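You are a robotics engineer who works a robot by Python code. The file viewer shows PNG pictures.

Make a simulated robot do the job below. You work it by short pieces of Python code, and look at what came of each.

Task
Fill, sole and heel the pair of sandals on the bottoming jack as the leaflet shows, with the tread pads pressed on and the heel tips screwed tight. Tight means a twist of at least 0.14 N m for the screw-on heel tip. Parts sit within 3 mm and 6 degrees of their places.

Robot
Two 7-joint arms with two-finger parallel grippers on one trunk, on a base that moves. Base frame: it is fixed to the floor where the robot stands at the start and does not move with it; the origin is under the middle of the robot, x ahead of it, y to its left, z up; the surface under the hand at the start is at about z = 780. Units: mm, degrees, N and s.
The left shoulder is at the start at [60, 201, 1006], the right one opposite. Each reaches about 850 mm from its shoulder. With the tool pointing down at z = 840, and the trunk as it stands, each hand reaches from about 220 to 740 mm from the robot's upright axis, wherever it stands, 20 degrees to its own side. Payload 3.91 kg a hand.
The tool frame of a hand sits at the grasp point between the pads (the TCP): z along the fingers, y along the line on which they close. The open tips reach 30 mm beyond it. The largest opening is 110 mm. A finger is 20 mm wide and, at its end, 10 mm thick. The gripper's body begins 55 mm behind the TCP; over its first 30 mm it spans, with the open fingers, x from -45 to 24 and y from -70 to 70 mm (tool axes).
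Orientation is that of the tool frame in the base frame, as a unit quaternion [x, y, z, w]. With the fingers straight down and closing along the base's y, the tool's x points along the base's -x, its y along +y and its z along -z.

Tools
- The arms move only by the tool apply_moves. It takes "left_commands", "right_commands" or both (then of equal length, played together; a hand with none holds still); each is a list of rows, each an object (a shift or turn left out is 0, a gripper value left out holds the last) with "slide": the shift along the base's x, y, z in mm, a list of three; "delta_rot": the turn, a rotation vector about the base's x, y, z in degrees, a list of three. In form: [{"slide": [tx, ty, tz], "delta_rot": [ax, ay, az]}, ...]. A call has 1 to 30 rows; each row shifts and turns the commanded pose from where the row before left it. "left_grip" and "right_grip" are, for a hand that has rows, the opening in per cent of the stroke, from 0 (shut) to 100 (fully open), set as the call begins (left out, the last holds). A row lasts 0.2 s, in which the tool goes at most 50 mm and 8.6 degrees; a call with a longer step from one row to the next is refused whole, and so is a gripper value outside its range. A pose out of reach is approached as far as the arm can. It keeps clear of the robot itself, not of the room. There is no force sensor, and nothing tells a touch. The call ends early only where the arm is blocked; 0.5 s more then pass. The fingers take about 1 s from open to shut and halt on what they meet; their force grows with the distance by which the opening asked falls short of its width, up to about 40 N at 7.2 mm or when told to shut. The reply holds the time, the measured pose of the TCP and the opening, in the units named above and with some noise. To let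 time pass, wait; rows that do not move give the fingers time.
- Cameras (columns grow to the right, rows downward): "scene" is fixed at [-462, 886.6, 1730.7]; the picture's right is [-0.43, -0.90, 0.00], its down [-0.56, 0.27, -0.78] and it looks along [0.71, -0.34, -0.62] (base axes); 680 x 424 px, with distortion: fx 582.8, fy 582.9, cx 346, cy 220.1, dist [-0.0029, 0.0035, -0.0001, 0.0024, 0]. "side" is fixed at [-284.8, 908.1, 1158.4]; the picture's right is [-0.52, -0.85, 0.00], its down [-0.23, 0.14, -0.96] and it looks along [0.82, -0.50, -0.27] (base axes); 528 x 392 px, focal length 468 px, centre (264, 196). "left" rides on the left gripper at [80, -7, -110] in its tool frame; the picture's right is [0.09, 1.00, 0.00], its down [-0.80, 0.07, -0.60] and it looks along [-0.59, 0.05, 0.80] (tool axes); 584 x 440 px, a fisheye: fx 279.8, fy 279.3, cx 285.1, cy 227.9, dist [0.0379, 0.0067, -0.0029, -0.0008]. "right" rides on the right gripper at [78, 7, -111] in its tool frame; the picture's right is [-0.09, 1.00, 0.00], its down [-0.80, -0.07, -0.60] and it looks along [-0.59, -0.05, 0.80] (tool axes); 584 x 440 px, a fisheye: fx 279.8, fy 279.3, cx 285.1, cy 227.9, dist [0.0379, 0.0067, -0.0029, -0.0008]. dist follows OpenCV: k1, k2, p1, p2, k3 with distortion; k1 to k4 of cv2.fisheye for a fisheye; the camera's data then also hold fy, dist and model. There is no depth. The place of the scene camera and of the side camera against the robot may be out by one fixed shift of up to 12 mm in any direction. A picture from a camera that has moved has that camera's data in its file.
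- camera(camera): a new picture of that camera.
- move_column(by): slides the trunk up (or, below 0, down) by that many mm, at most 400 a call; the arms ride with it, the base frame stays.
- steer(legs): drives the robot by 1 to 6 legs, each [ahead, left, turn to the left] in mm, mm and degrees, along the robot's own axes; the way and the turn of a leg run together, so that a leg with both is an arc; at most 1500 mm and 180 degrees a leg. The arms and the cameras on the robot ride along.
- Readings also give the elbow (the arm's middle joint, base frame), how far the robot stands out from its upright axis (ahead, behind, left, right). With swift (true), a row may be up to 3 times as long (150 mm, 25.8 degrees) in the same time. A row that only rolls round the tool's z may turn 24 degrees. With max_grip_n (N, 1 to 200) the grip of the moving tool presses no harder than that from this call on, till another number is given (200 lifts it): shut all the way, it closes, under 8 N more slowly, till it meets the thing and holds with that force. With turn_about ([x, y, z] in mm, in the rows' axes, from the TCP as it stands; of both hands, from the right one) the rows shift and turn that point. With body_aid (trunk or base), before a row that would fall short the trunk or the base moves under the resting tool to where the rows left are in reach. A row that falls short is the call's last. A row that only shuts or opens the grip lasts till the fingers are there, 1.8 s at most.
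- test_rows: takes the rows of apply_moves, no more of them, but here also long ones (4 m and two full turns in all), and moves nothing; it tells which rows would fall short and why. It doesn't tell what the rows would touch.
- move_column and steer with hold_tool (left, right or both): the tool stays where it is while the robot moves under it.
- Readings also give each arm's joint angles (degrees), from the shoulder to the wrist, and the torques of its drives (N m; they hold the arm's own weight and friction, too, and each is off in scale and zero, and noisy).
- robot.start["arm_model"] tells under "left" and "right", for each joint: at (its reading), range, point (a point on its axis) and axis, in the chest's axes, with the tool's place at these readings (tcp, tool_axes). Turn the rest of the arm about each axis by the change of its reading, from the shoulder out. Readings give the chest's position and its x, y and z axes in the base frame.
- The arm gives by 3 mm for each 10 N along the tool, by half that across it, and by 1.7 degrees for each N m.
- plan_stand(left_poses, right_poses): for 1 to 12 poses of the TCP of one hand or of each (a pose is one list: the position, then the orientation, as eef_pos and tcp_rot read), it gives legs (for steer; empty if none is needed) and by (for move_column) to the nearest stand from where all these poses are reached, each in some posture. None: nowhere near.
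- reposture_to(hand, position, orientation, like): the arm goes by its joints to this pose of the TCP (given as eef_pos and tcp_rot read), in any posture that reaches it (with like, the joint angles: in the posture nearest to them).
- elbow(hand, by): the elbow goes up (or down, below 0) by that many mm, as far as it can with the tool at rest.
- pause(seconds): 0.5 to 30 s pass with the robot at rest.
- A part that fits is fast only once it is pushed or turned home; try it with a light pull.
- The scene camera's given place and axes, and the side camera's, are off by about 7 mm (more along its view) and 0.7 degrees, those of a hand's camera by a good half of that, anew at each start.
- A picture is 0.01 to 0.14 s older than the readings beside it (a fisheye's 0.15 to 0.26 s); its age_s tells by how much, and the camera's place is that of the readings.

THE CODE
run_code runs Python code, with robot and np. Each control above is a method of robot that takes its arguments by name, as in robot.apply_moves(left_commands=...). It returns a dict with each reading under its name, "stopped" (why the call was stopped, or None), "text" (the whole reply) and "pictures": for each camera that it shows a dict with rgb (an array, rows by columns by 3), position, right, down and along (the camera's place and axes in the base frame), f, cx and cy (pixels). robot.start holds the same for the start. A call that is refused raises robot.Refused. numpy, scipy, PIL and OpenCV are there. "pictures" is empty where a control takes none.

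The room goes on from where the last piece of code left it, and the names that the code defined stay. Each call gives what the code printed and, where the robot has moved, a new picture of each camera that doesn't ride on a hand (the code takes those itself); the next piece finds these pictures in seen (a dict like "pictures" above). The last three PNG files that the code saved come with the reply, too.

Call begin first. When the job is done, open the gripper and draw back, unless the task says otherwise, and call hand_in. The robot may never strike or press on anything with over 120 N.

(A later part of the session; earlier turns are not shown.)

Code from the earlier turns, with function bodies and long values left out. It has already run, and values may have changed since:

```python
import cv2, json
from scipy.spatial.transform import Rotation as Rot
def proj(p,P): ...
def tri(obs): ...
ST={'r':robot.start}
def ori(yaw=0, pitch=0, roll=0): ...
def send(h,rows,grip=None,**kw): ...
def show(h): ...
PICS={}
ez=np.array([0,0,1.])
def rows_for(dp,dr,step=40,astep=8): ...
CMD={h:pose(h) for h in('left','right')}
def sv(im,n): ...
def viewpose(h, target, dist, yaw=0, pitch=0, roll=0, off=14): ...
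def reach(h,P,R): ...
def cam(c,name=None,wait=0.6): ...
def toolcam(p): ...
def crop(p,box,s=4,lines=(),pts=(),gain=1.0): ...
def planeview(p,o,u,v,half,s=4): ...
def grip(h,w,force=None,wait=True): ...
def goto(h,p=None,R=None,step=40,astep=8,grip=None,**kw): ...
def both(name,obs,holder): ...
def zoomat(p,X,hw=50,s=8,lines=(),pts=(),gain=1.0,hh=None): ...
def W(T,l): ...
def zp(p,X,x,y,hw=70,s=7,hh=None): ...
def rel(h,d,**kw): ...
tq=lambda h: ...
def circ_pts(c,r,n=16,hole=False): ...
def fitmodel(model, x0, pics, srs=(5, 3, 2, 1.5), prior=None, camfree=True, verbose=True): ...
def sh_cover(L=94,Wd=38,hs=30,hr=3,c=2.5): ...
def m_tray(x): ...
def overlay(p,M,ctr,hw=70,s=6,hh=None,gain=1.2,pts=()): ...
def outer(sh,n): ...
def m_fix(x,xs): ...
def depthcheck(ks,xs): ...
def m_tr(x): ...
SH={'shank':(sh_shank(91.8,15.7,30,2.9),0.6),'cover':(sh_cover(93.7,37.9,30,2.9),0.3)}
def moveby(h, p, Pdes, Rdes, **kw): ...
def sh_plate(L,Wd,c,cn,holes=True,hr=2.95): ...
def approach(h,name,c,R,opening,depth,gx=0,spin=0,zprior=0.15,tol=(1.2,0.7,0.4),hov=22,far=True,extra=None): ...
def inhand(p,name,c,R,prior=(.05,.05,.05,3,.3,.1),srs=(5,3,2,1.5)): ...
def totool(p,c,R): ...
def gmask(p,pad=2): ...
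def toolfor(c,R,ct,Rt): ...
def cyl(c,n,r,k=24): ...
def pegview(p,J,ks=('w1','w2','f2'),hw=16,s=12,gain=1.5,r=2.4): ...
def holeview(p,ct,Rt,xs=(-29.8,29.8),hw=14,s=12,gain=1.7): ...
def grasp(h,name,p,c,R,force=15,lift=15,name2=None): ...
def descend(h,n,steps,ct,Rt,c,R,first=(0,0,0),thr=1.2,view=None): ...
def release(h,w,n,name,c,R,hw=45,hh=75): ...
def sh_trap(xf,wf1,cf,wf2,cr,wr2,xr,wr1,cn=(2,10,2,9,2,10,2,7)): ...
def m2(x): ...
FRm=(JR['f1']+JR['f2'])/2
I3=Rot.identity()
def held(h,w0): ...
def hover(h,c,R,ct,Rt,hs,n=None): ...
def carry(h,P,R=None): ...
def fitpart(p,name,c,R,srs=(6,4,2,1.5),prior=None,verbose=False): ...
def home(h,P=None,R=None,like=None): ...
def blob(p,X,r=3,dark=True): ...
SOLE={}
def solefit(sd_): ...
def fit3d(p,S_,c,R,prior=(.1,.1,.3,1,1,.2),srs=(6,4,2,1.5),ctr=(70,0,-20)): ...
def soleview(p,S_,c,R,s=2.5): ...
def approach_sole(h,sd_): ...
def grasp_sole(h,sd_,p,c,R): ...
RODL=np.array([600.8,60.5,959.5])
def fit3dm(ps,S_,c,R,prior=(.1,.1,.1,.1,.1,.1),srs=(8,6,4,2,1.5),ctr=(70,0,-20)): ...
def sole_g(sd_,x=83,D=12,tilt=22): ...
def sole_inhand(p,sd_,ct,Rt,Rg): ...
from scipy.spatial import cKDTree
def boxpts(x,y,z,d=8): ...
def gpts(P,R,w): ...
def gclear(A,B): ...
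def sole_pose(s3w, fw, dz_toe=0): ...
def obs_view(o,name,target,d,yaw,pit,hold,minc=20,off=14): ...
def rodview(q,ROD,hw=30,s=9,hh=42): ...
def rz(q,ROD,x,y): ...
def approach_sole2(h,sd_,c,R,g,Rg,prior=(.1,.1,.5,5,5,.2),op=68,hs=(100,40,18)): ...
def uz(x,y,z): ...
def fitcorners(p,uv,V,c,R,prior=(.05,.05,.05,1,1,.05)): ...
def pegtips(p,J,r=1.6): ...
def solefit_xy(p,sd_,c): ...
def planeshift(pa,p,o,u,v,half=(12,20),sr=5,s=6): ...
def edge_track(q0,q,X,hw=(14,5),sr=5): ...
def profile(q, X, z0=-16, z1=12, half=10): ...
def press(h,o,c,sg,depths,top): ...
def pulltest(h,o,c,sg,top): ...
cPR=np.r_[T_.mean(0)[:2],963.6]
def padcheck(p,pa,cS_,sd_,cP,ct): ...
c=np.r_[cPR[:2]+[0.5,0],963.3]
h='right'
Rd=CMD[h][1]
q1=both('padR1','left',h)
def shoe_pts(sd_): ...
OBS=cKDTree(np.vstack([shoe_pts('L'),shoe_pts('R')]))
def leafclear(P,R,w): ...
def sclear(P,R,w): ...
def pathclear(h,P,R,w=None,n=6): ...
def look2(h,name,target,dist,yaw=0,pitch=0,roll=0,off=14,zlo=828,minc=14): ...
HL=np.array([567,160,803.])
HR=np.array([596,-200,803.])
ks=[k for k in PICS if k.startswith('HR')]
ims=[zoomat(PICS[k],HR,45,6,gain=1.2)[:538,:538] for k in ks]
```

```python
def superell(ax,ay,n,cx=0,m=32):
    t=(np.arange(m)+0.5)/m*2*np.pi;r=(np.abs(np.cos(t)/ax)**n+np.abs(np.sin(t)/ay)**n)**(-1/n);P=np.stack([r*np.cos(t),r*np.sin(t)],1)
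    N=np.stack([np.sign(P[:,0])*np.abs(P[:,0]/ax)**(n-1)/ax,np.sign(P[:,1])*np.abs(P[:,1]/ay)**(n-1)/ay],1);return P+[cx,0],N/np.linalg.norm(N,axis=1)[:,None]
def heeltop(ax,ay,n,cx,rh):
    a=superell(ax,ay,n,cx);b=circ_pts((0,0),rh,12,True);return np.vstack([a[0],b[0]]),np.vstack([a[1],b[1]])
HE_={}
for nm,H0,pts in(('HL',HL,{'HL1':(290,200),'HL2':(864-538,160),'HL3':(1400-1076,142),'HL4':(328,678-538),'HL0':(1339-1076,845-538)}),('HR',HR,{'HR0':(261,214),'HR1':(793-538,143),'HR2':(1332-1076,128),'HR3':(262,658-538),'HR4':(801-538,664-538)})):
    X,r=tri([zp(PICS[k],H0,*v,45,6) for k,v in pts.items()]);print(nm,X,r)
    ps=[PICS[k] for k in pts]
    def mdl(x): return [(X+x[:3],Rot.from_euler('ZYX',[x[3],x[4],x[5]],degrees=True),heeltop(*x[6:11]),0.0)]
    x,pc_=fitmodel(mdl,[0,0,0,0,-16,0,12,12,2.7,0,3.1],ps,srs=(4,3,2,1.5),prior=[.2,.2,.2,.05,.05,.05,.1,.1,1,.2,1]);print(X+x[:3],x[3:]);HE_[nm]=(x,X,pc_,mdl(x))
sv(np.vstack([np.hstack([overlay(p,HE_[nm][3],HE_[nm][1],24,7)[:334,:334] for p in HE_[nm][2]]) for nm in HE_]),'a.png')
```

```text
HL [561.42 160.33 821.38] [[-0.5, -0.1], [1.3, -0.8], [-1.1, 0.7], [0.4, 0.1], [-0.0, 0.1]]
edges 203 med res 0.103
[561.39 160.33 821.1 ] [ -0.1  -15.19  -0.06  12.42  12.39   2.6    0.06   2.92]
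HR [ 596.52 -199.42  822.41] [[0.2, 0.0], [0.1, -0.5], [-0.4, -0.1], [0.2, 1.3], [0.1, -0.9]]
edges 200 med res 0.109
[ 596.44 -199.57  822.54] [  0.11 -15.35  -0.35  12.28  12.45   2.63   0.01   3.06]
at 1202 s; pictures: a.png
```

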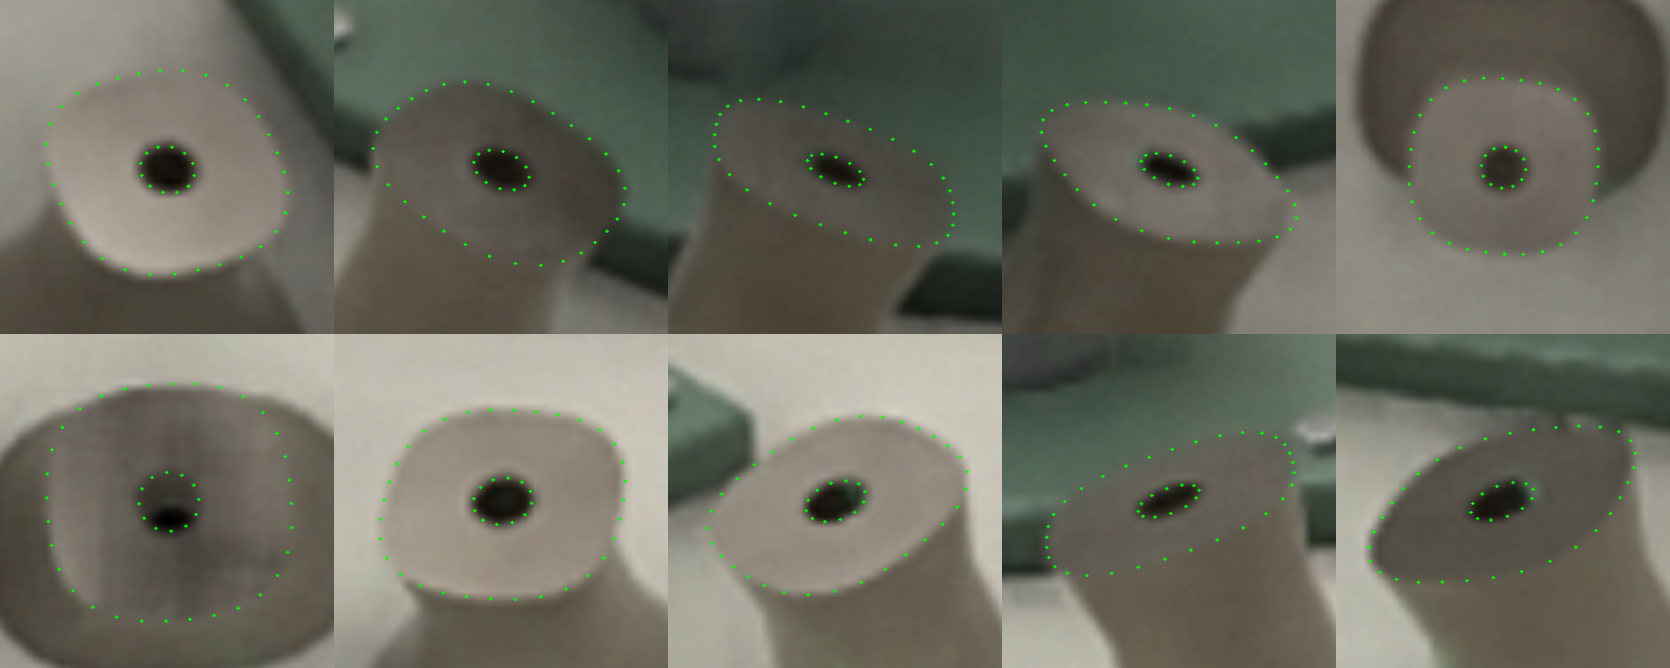

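```python
HEEL={'L':(np.array([561.4,160.3,821.3]),Rot.from_euler('y',-15.3,degrees=True)),'R':(np.array([596.4,-199.6,822.3]),Rot.from_euler('y',-15.3,degrees=True))}
SH['heel']=(heeltop(12.4,12.4,2.6,0,3.0),0.0)
# lofted model: superellipse sections along the bore, fitted to the outer silhouettes
ZS=np.array([0,5,10,15,20,25,30,35,43.3])
def sect(x,z):
    n=len(ZS);return np.interp(z,ZS,x[:n]),np.interp(z,ZS,x[n:2*n]),np.interp(z,ZS,x[2*n:3*n])
def ring(x,z,m=48):
    ax,ay,cx=sect(x,z);P=superell(ax,ay,2.6,cx,m)[0];sl=np.tan(np.radians(15.3))*min(1,z/43.3)**1
    return np.c_[P,-z-P[:,0]*sl*x[-1]]
def silpts(p,c,R,x):
    out=[];tn=[];ax_=proj(p,c+R.apply([0,0,-40]))-proj(p,c);ax_/=np.linalg.norm(ax_);nr=np.array([-ax_[1],ax_[0]])
    rings=[c+R.apply(ring(x,z)) for z in np.linspace(0,43.3,45)];UV=[proj(p,r) for r in rings]
    return UV
def sil_img(p,c,R,x,box,s):
    im=np.zeros((int((box[3]-box[1])*s),int((box[2]-box[0])*s)),np.uint8);UV=silpts(p,c,R,x)
    for a,b in zip(UV[:-1],UV[1:]): cv2.fillConvexPoly(im,cv2.convexHull(((np.vstack([a,b])-box[:2])*s*16).astype(np.int32)),255,cv2.LINE_8,4)
    return im
x0=np.r_[[12.4,11.6,11,10.9,11.6,13,14.7,16.2,17.2],[12.4,11.6,11,11,12.3,15,18,21,23],np.zeros(9),1.0]
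def heelover(p,c,R,x,hw=48,s=6):
    u,v=proj(p,c+R.apply([0,0,-22]));box=np.array([u-hw,v-hw,u+hw,v+hw]);im=crop(p,box,s,gain=1.3);m=sil_img(p,c,R,x,box,s)
    cs,_=cv2.findContours(m,cv2.RETR_EXTERNAL,cv2.CHAIN_APPROX_NONE)
    for q in cs[0][::9,0]: cv2.circle(im,tuple(int(t) for t in q),1,(0,255,0),-1)
    return im[::-1,::-1][:2*hw*s-2,:2*hw*s-2].copy()
x,X,pc_,M=HE_['HR'];xl,Xl,pcl,Ml=HE_['HL']
sv(np.vstack([np.hstack([heelover(pc_[i],M[0][0],M[0][1],x0) for i in(1,3,4)]),np.hstack([heelover(pcl[i],Ml[0][0],Ml[0][1],x0) for i in(0,2,4)])]),'a.png')
```

```text
at 1202 s; pictures: a.png
```

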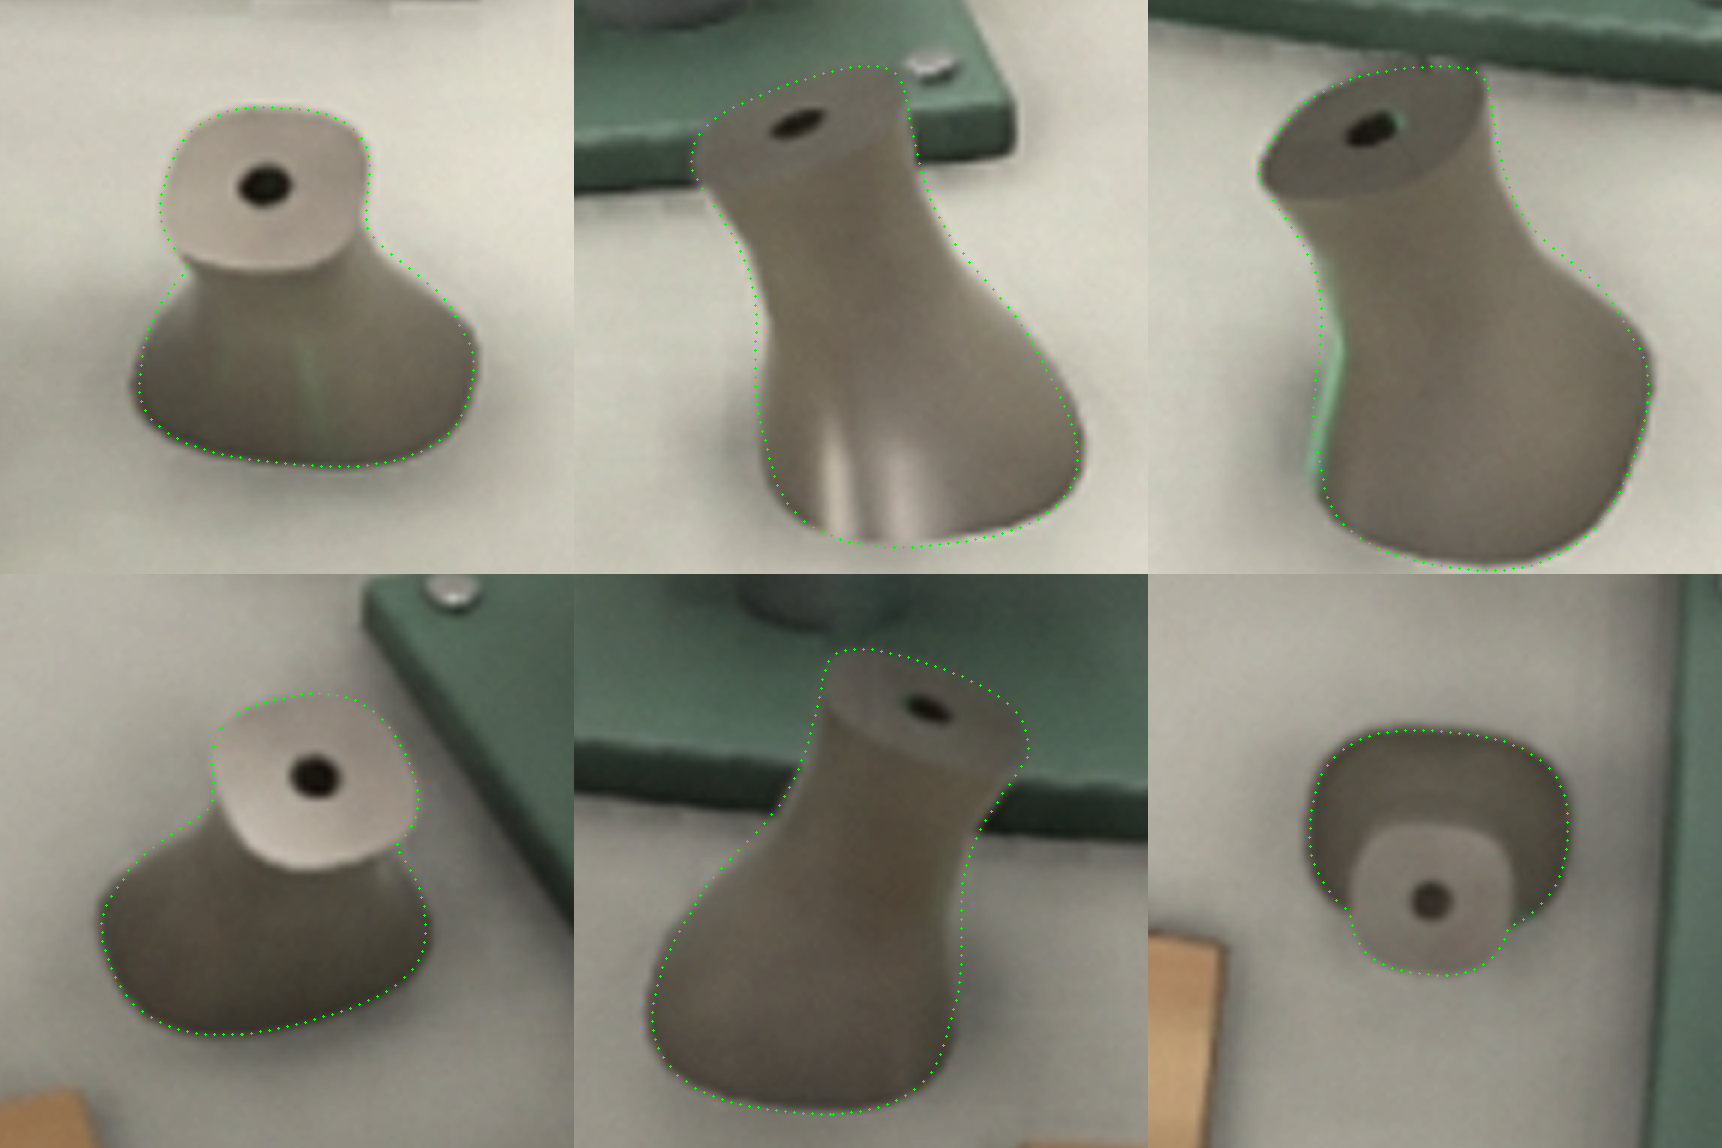

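```python
XH=x0.copy();XH[:9]=[12.4,11.4,10.6,10.3,10.8,12.4,14.3,16,17.3];XH[9:18]=[12.4,11.4,10.6,10.4,11.4,14.2,17.6,20.8,23.5]
c,R=HEEL['L'];Pd,Rd=c+R.apply([0,0,8]),R*ori(-90,0);up=R.apply(ez)
print(sclear(Pd,Rd,50),sclear(Pd+up*70,Rd,50),reach('left',Pd,Rd))
goto('left',[530,230,960],ori(-70,0),grip=50/1.1);print(pathclear('left',Pd+up*68,Rd));show('left')
p,c,R=approach('left','heel',c,R,50,22,spin=-90,zprior=0.5,hov=28,tol=(0.7,0.9,0.8))
sv(heelover(p,c,R,XH,70,5),'a.png');show('left')
```

```text
(np.float64(5.876616304129345), np.float64(101.13627731832378), np.float64(790.3164339452096)) (np.float64(7.875482400122645), np.float64(151.68430130571645), np.float64(857.8354532372555)) (True, 'every row is in reach')
[  6.65 137.84 851.17]
left p [528.89 228.87 960.1 ] err [-1.11 -1.13  0.1 ] [ 0.    0.32 -0.27] w 85.9 q [31.2, 49.0, 52.7, 85.9, -59.1, 76.8, -35.2]
0 part [561.57 160.39 821.76] [  0.05 -15.3   -0.37] err [ 0.45 -1.01 29.  ] bias -0.04 
1 part [560.94 161.33 821.85] [ -0.03 -15.3    0.25] err [-0.06 -0.27 24.4 ] bias -0.04 
2 part [561.95 161.49 821.91] [ -0.11 -15.3    0.8 ] err [-0.45  0.01 -0.06] bias -0.14 
left p [559.99 161.82 829.1 ] err [ 1.16  0.49 -0.46] [-0.4   0.25 -0.28] w 49.9 q [26.3, 63.5, 43.7, 93.5, -87.9, 53.6, -30.2]
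at 1211 s; pictures: scene, side, a.png
```

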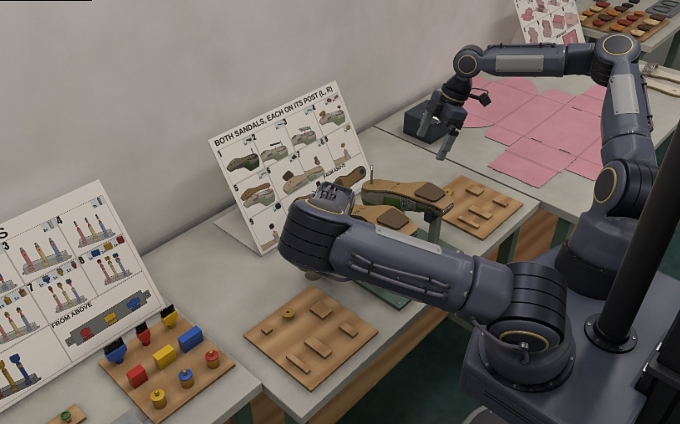

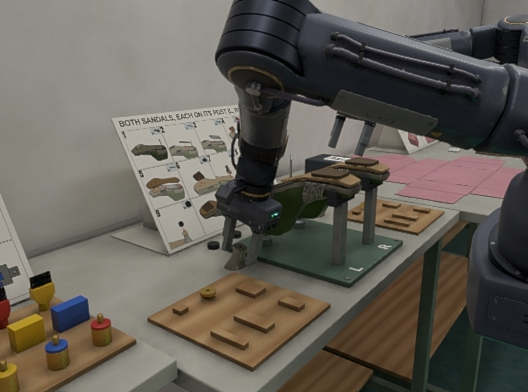

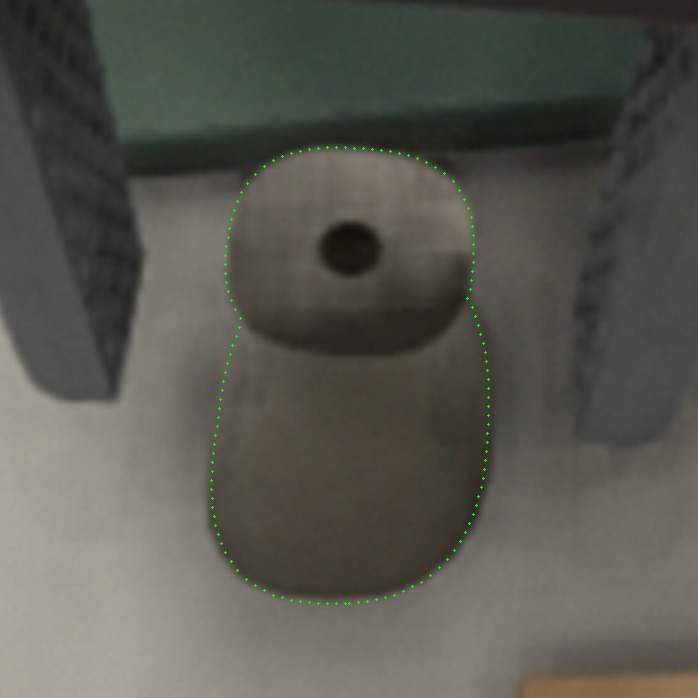

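```python
ct0,Rt0=totool(p,c,R);pre=p
w=grip('left',0,force=15);p1=cam('left');rel('left',[0,6,12],step=4);rel('left',[0,20,15],step=8);p2=cam('left');ST['w0']=p2['w'];print(w,p2['w'],ct0,(Rt0*ori(-90,0)).as_rotvec(degrees=True))
for q_ in(p1,p2):
    c2,R2=inhand(q_,'heel',ct0,Rt0,prior=(.05,.05,.5,1,1,.1),srs=(4,2,1.5));print(c2,(R2*ori(-90,0)).as_rotvec(degrees=True),ST['bias'])
sv(np.hstack([heelover(toolcam(q_),ct0,Rt0,XH,70,5) for q_ in(p1,p2)]),'a.png')
```

```text
23.8 23.8 [0.05 0.47 7.94] [-0.18  0.39 -0.7 ]
[0.06 0.22 7.67] [-0.14  0.3  -0.26] -0.0994753791898968
[-0.06  0.21  7.86] [-0.16  0.34 -0.46] -0.04492612463761445
at 1219 s; pictures: scene, side, a.png
```

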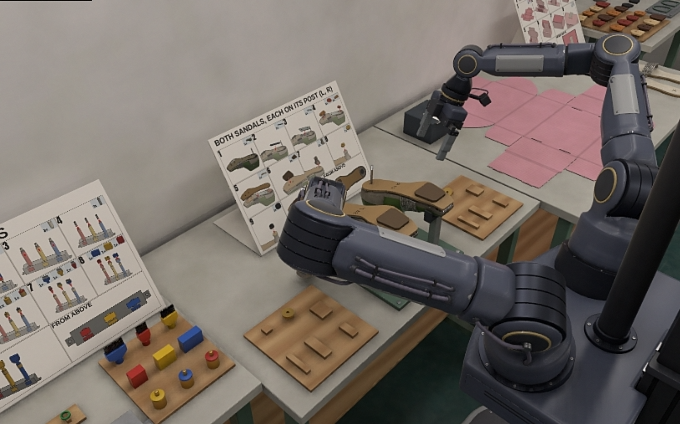

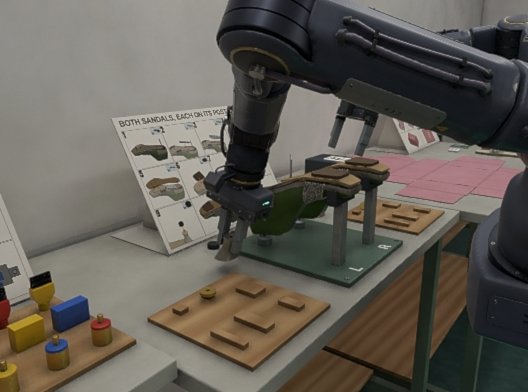

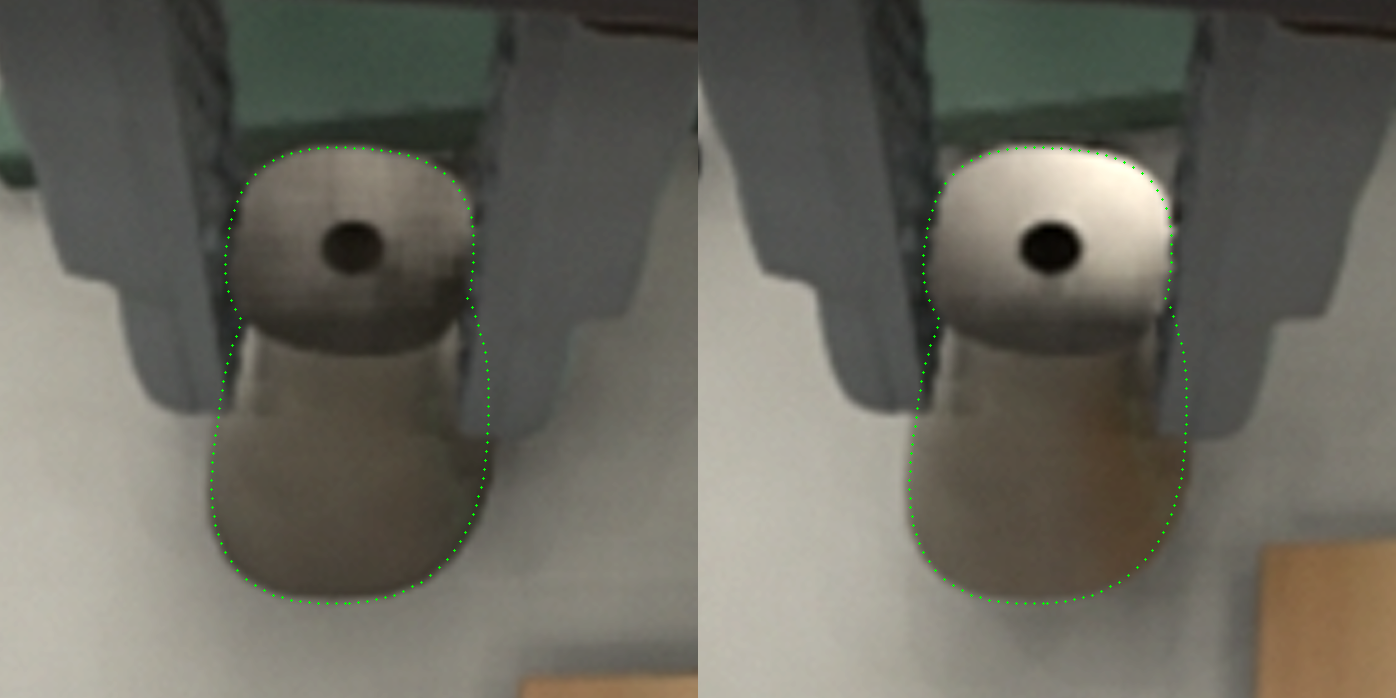

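```python
ct=np.array([0.0,0.2,7.8]);Rt=R2;RODL2=np.array([601.2,60.3,959.5])
Pd,Rd=toolfor(RODL2+[0,0,43.3+10],I3,ct,Rt);print(Pd,reach('left',Pd,Rd))
goto('left',[570,200,920],Rd,step=12,astep=3);held('left',ST['w0']);goto('left',[595,170,Pd[2]+5],Rd,step=14);held('left',ST['w0']);goto('left',Pd,Rd,step=12);held('left',ST['w0']);show('left')
goto('right',[560,-220,1050],ori(80,45))
def vplane(q,X,half=(32,55),s=7):
    d=np.array(X)-q['position'];d[2]=0;d/=np.linalg.norm(d);u=np.array([d[1],-d[0],0]);return planeview(q,X,u,[0,0,1],half,s),u
def vpv(q,X,half=(32,55),s=7,gain=1.3):
    im,u=vplane(q,X,half,s);im=np.clip(im*float(gain),0,255).astype(np.uint8);x=int(half[0]*s)
    for y in range(0,im.shape[0],s*5): im[y:y+s,x]=(0,255,0)
    return im
q0=obs_view('right','V0',RODL+[0,0,10],255,90,68,'left');q1=obs_view('right','V1',RODL+[0,0,10],290,40,58,'left')
sv(np.hstack([vpv(q,RODL2+[0,0,8]) for q in(q0,q1) if q]),'a.png')
p=cam('left',wait=0);sv(heelover(toolcam(p),ct,Rt,XH,70,5),'b.png');print(W(p['T'],ct),(p['T'][1]*Rt).as_rotvec(degrees=True))
```

```text
[ 601.02   60.35 1020.6 ] (True, 'every row is in reach')
left p [ 600.6    57.65 1019.1 ] err [-0.42 -2.69 -1.5 ] [-0.11  0.09 -0.11] w 23.8 q [1.9, 63.4, 52.4, 55.3, -60.9, 91.6, -49.6]
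[ 601.45   57.88 1011.76] [-0.2   0.12 -0.16]
at 1232 s; pictures: scene, side, a.png, b.png
```

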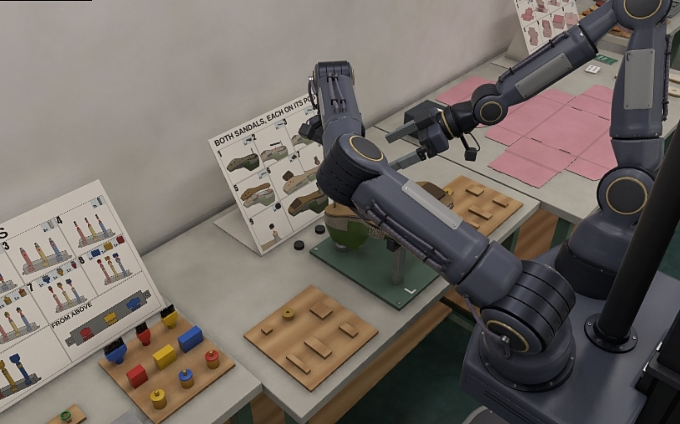

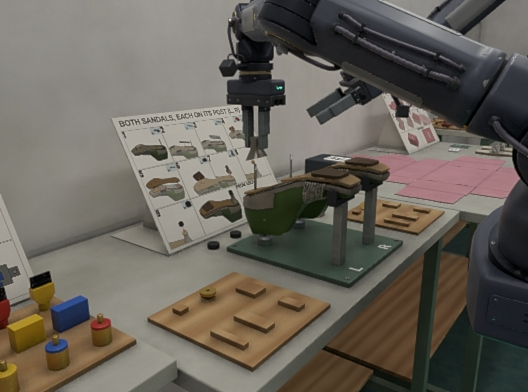

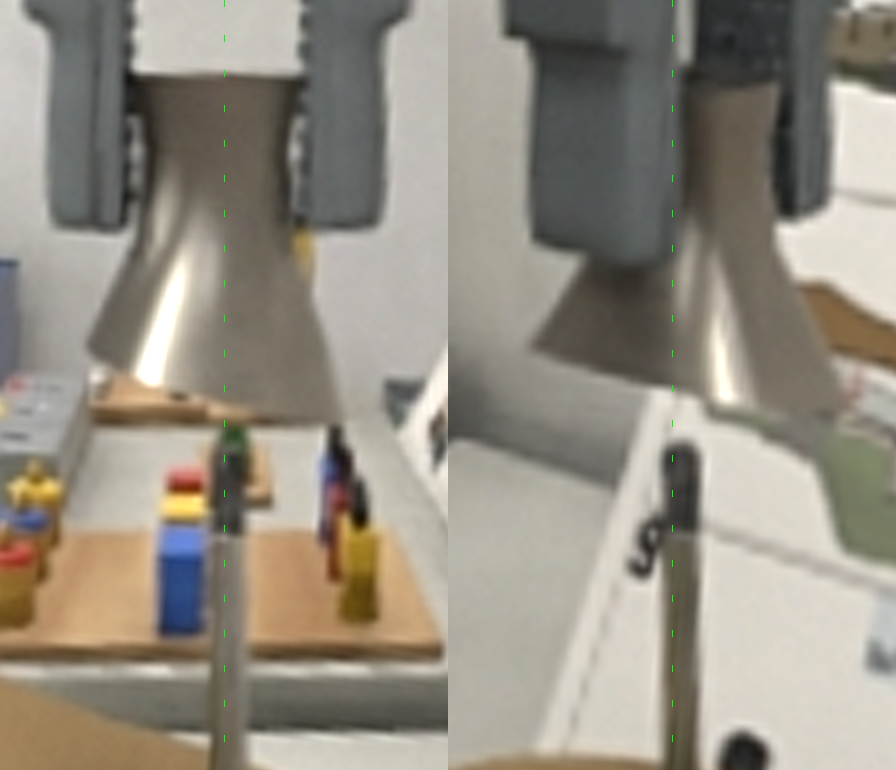

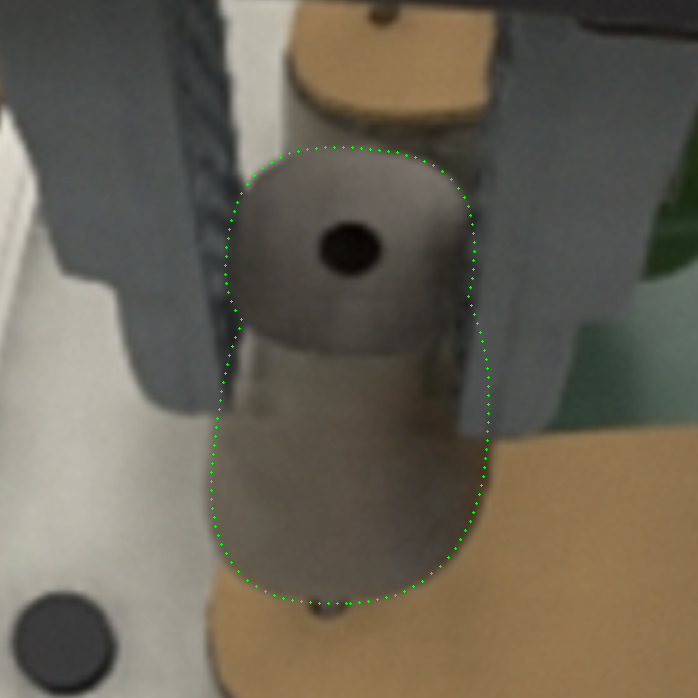

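```python
rel('left',[1.7,2.9,-3],step=3)
q1=both('V1','right','left');q0=obs_view('right','V0',RODL+[0,0,10],255,90,68,'left')
sv(np.hstack([vpv(q,RODL2+[0,0,8],half=(30,45),s=10) for q in(q0,q1) if q]),'a.png')
p=q0['other'];sv(heelover(toolcam(p),ct,Rt,XH,70,5),'b.png');print(W(p['T'],ct),(p['T'][1]*Rt).as_rotvec(degrees=True))
```

```text
[ 603.48   60.35 1008.97] [-0.22  0.15 -0.08]
at 1236 s; pictures: scene, side, a.png, b.png
```

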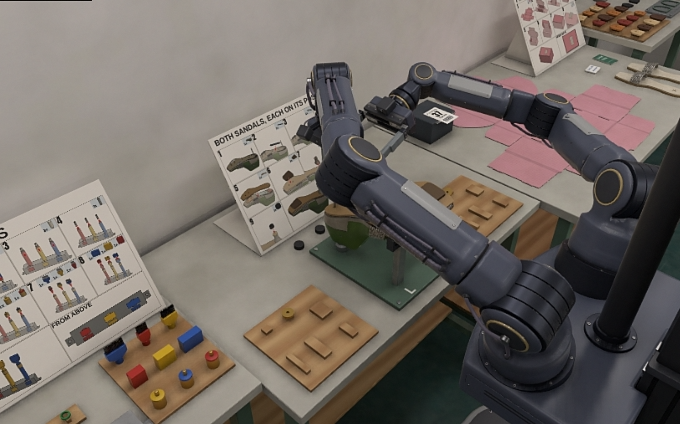

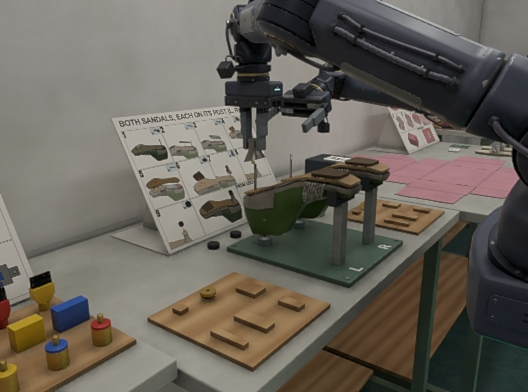

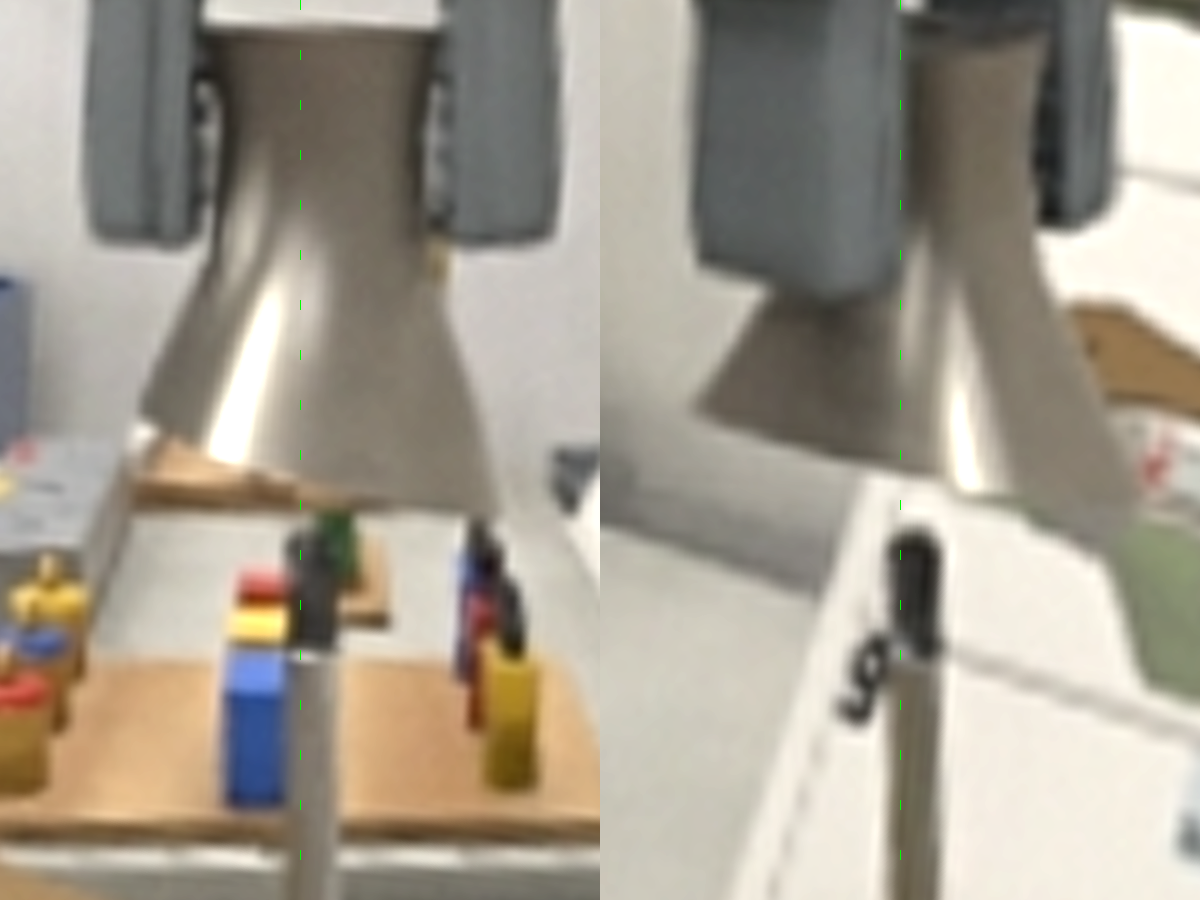

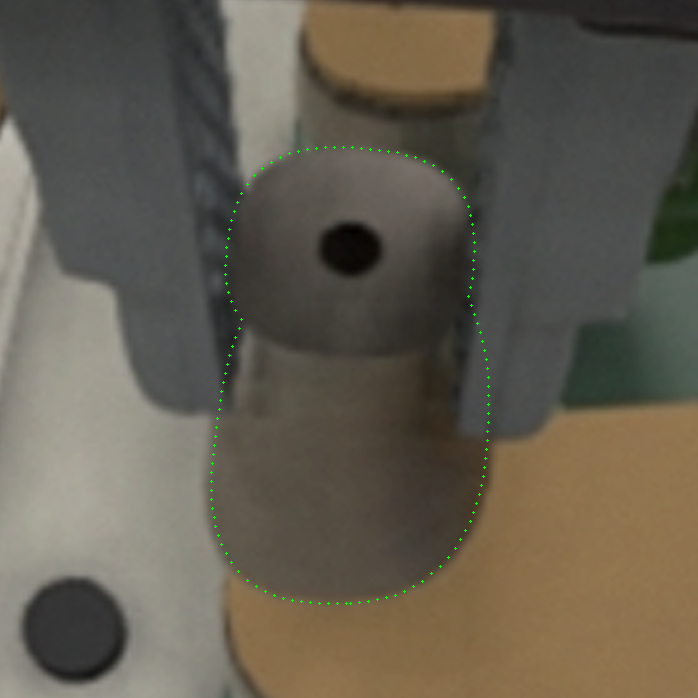

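```python
def heel_down(h,o,steps,first,ct,Rt,ROD,thr=2.0):
    t0=tq(h);ims=[];sp=-90 if h=='left' else 90
    for i,d in enumerate(steps):
        rel(h,np.array([0,0,-d])+(np.array(first) if i==0 else 0),step=3);q=both('x',o,h);p=q['other'];dt=tq(h)-t0
        c2,R2=inhand(p,'heel',ct,Rt,prior=(.05,.05,.1,1,1,.1),srs=(4,2,1.5));print(W(p['T'],ct),'inhand',c2-ct,'tq',dt[:7],p['w'])
        ims.append(vpv(q,ROD+[0,0,0],half=(28,62),s=6))
        if dt[1]+dt[3]>thr or np.abs(c2-ct)[0]>1.0: break
    sv(np.hstack(ims),'a.png');return q
q=heel_down('left','right',[4,3,3,4,6],[-0.7,-0.2,0],ct,Rt,RODL2)
```

```text
[ 603.03   61.31 1005.84] inhand [ 0.13  0.06 -0.11] tq [-0.14  0.25  0.07 -0.03  0.   -0.05  0.  ] 23.8
[ 602.77   60.89 1003.04] inhand [ 0.28  0.06 -0.38] tq [-0.07  0.22  0.03  0.07  0.01  0.    0.  ] 23.8
[603.27  60.68 998.63] inhand [-0.01  0.03  0.07] tq [-0.03  0.37  0.    0.12 -0.05 -0.03  0.03] 23.8
[603.55  61.12 994.89] inhand [-0.05  0.03  0.17] tq [-0.09  0.16  0.18 -0.05 -0.09  0.04  0.01] 23.8
[603.45  61.7  989.22] inhand [ 0.33  0.05 -0.47] tq [-0.11  0.02  0.29  0.07  0.03 -0.01  0.  ] 23.8
at 1242 s; pictures: scene, side, a.png
```

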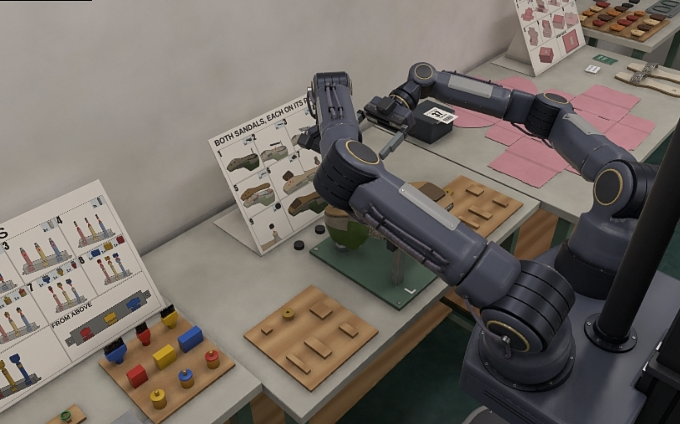

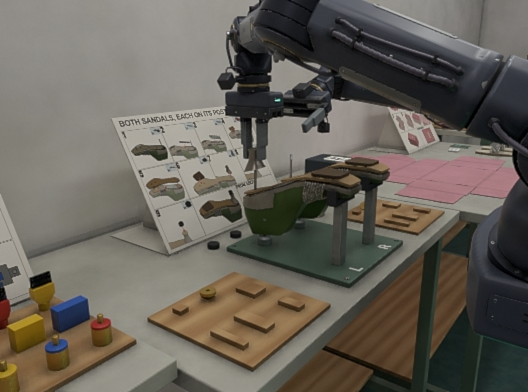

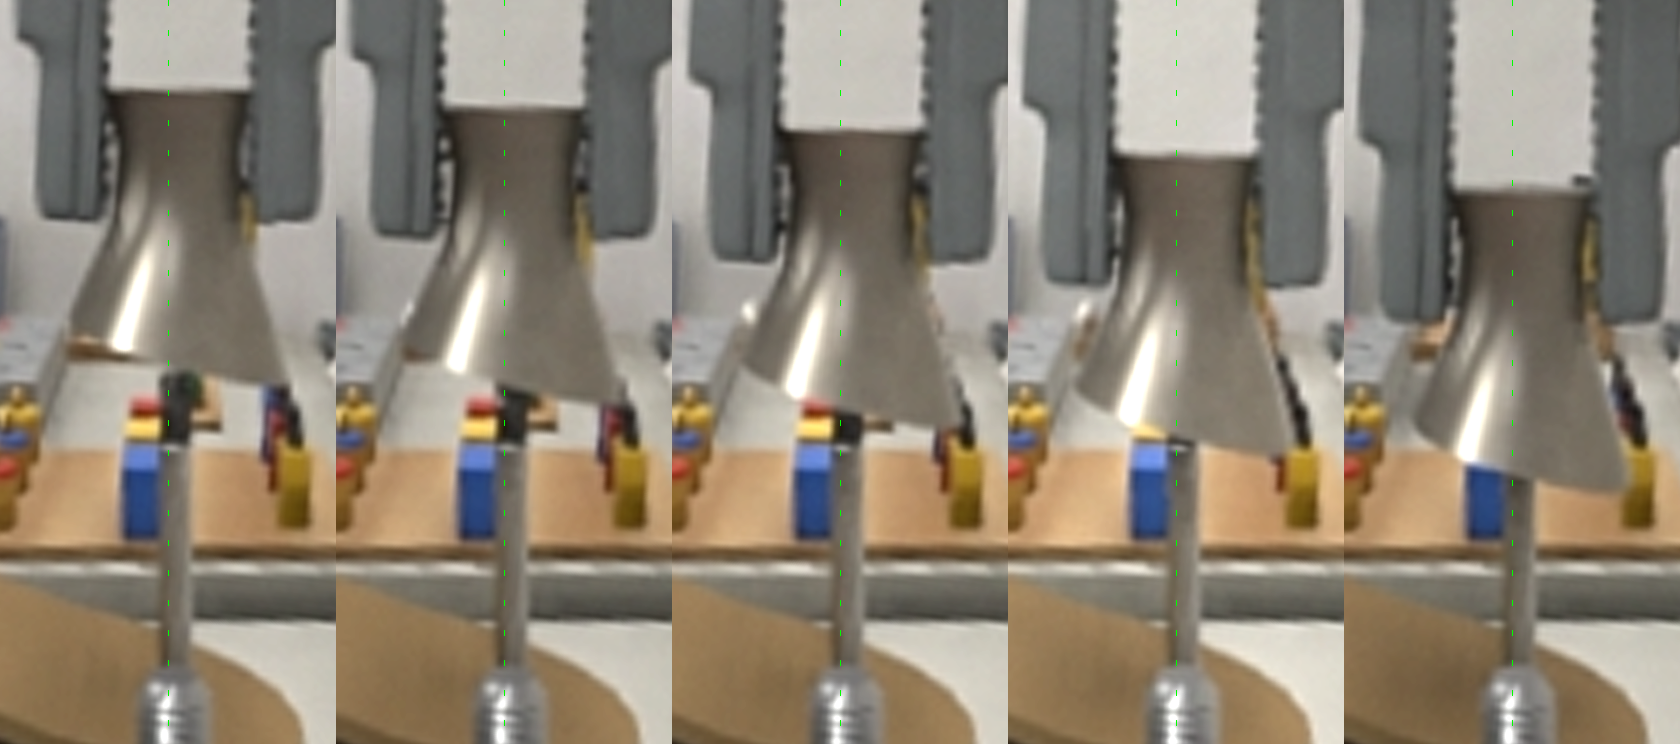

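```python
P_,R_=viewpose('right',RODL+[0,0,-20],295,90,60,0,14);print(sclear(P_,R_,110),gclear((CMD['left'][0]-[0,0,42],CMD['left'][1],24),(P_,R_,110)))
q=obs_view('right','V0',RODL+[0,0,-20],295,90,60,'left')
q=heel_down('left','right',[9,9,9,9,2.5],[-0.4,-0.3,0],ct,Rt,RODL2)
```

```text
(np.float64(69.15926197921847), np.float64(140.275832199838), np.float64(980.1002070449126)) 66.47391799113589
[602.49  61.35 980.45] inhand [ 0.25  0.07 -0.4 ] tq [-0.07 -0.32  0.24 -0.4   0.03  0.   -0.03] 23.8
[603.81  61.22 971.01] inhand [ 0.16  0.01 -0.21] tq [ 0.07 -0.07  0.09 -0.28 -0.07 -0.01 -0.04] 23.8
[602.26  60.72 963.07] inhand [ 0.42 -0.02 -0.6 ] tq [ 0.16 -0.36  0.08  0.04  0.01  0.    0.01] 23.8
[602.71  60.74 952.86] inhand [-3.28  0.1   5.37] tq [ 0.1  -0.18  0.08 -0.06  0.    0.   -0.02] 23.8
at 1250 s; pictures: scene, side, a.png
```

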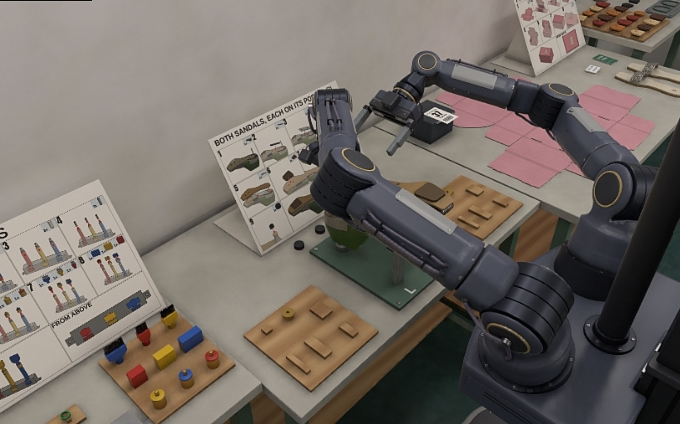

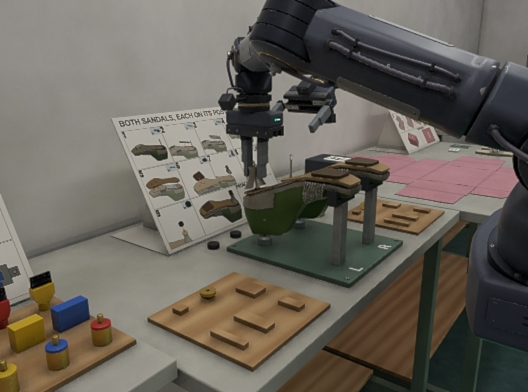

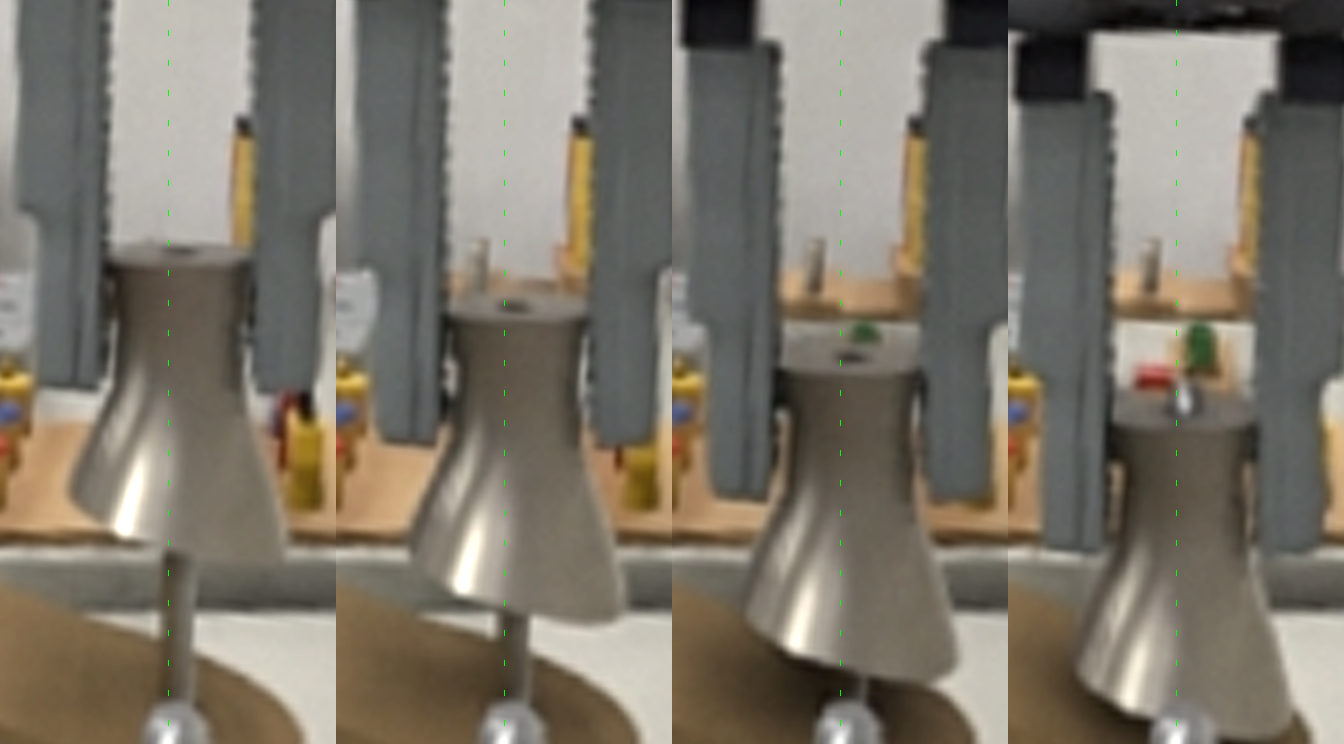

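```python
def to_contact(h,steps,ct,thr=1.5,n=ez):
    t0=tq(h)
    for d in steps:
        rel(h,-np.array(n)*d,step=2);p=cam(h);dt=tq(h)-t0;print(W(p['T'],ct),dt[:7],p['w'])
        if dt[1]+dt[3]+abs(dt[2])*0.5>thr: break
    return p
p=to_contact('left',[2,1.3,1,1,1,1],ct)
q=both('x','right','left');im0=vpv(q,RODL2+[0,0,-25],half=(40,50),s=7)
rel('left',[0,0,0.5]);grip('left',46);rel('left',[0,0,6],step=3);rel('left',[0,0,38],step=10)
q=both('HLs','right','left');sv(np.hstack([im0,vpv(q,RODL2+[0,0,-25],half=(40,50),s=7)]),'a.png')
p=q['other'];sv(heelover(p,np.r_[RODL2[:2],948.5],I3,XH,60,6),'b.png')
```

```text
[601.84  60.07 951.05] [ 0.   -0.12  0.05 -0.06  0.01 -0.02  0.02] 23.8
[602.34  60.54 950.61] [-0.11  0.07  0.04 -0.09  0.02  0.03  0.03] 23.8
[603.17  61.27 948.63] [ 0.18  0.07  0.01 -0.05 -0.08  0.08  0.02] 23.8
[602.7   62.03 947.91] [ 0.22 -0.08 -0.04 -0.07 -0.1   0.08  0.01] 23.8
[602.67  61.05 947.89] [-0.06  0.02  0.18 -0.08  0.    0.02  0.04] 23.8
[602.81  60.89 947.4 ] [-0.04  1.3  -0.12  0.91  0.31  0.05  0.  ] 23.8
at 1261 s; pictures: scene, side, a.png, b.png
```

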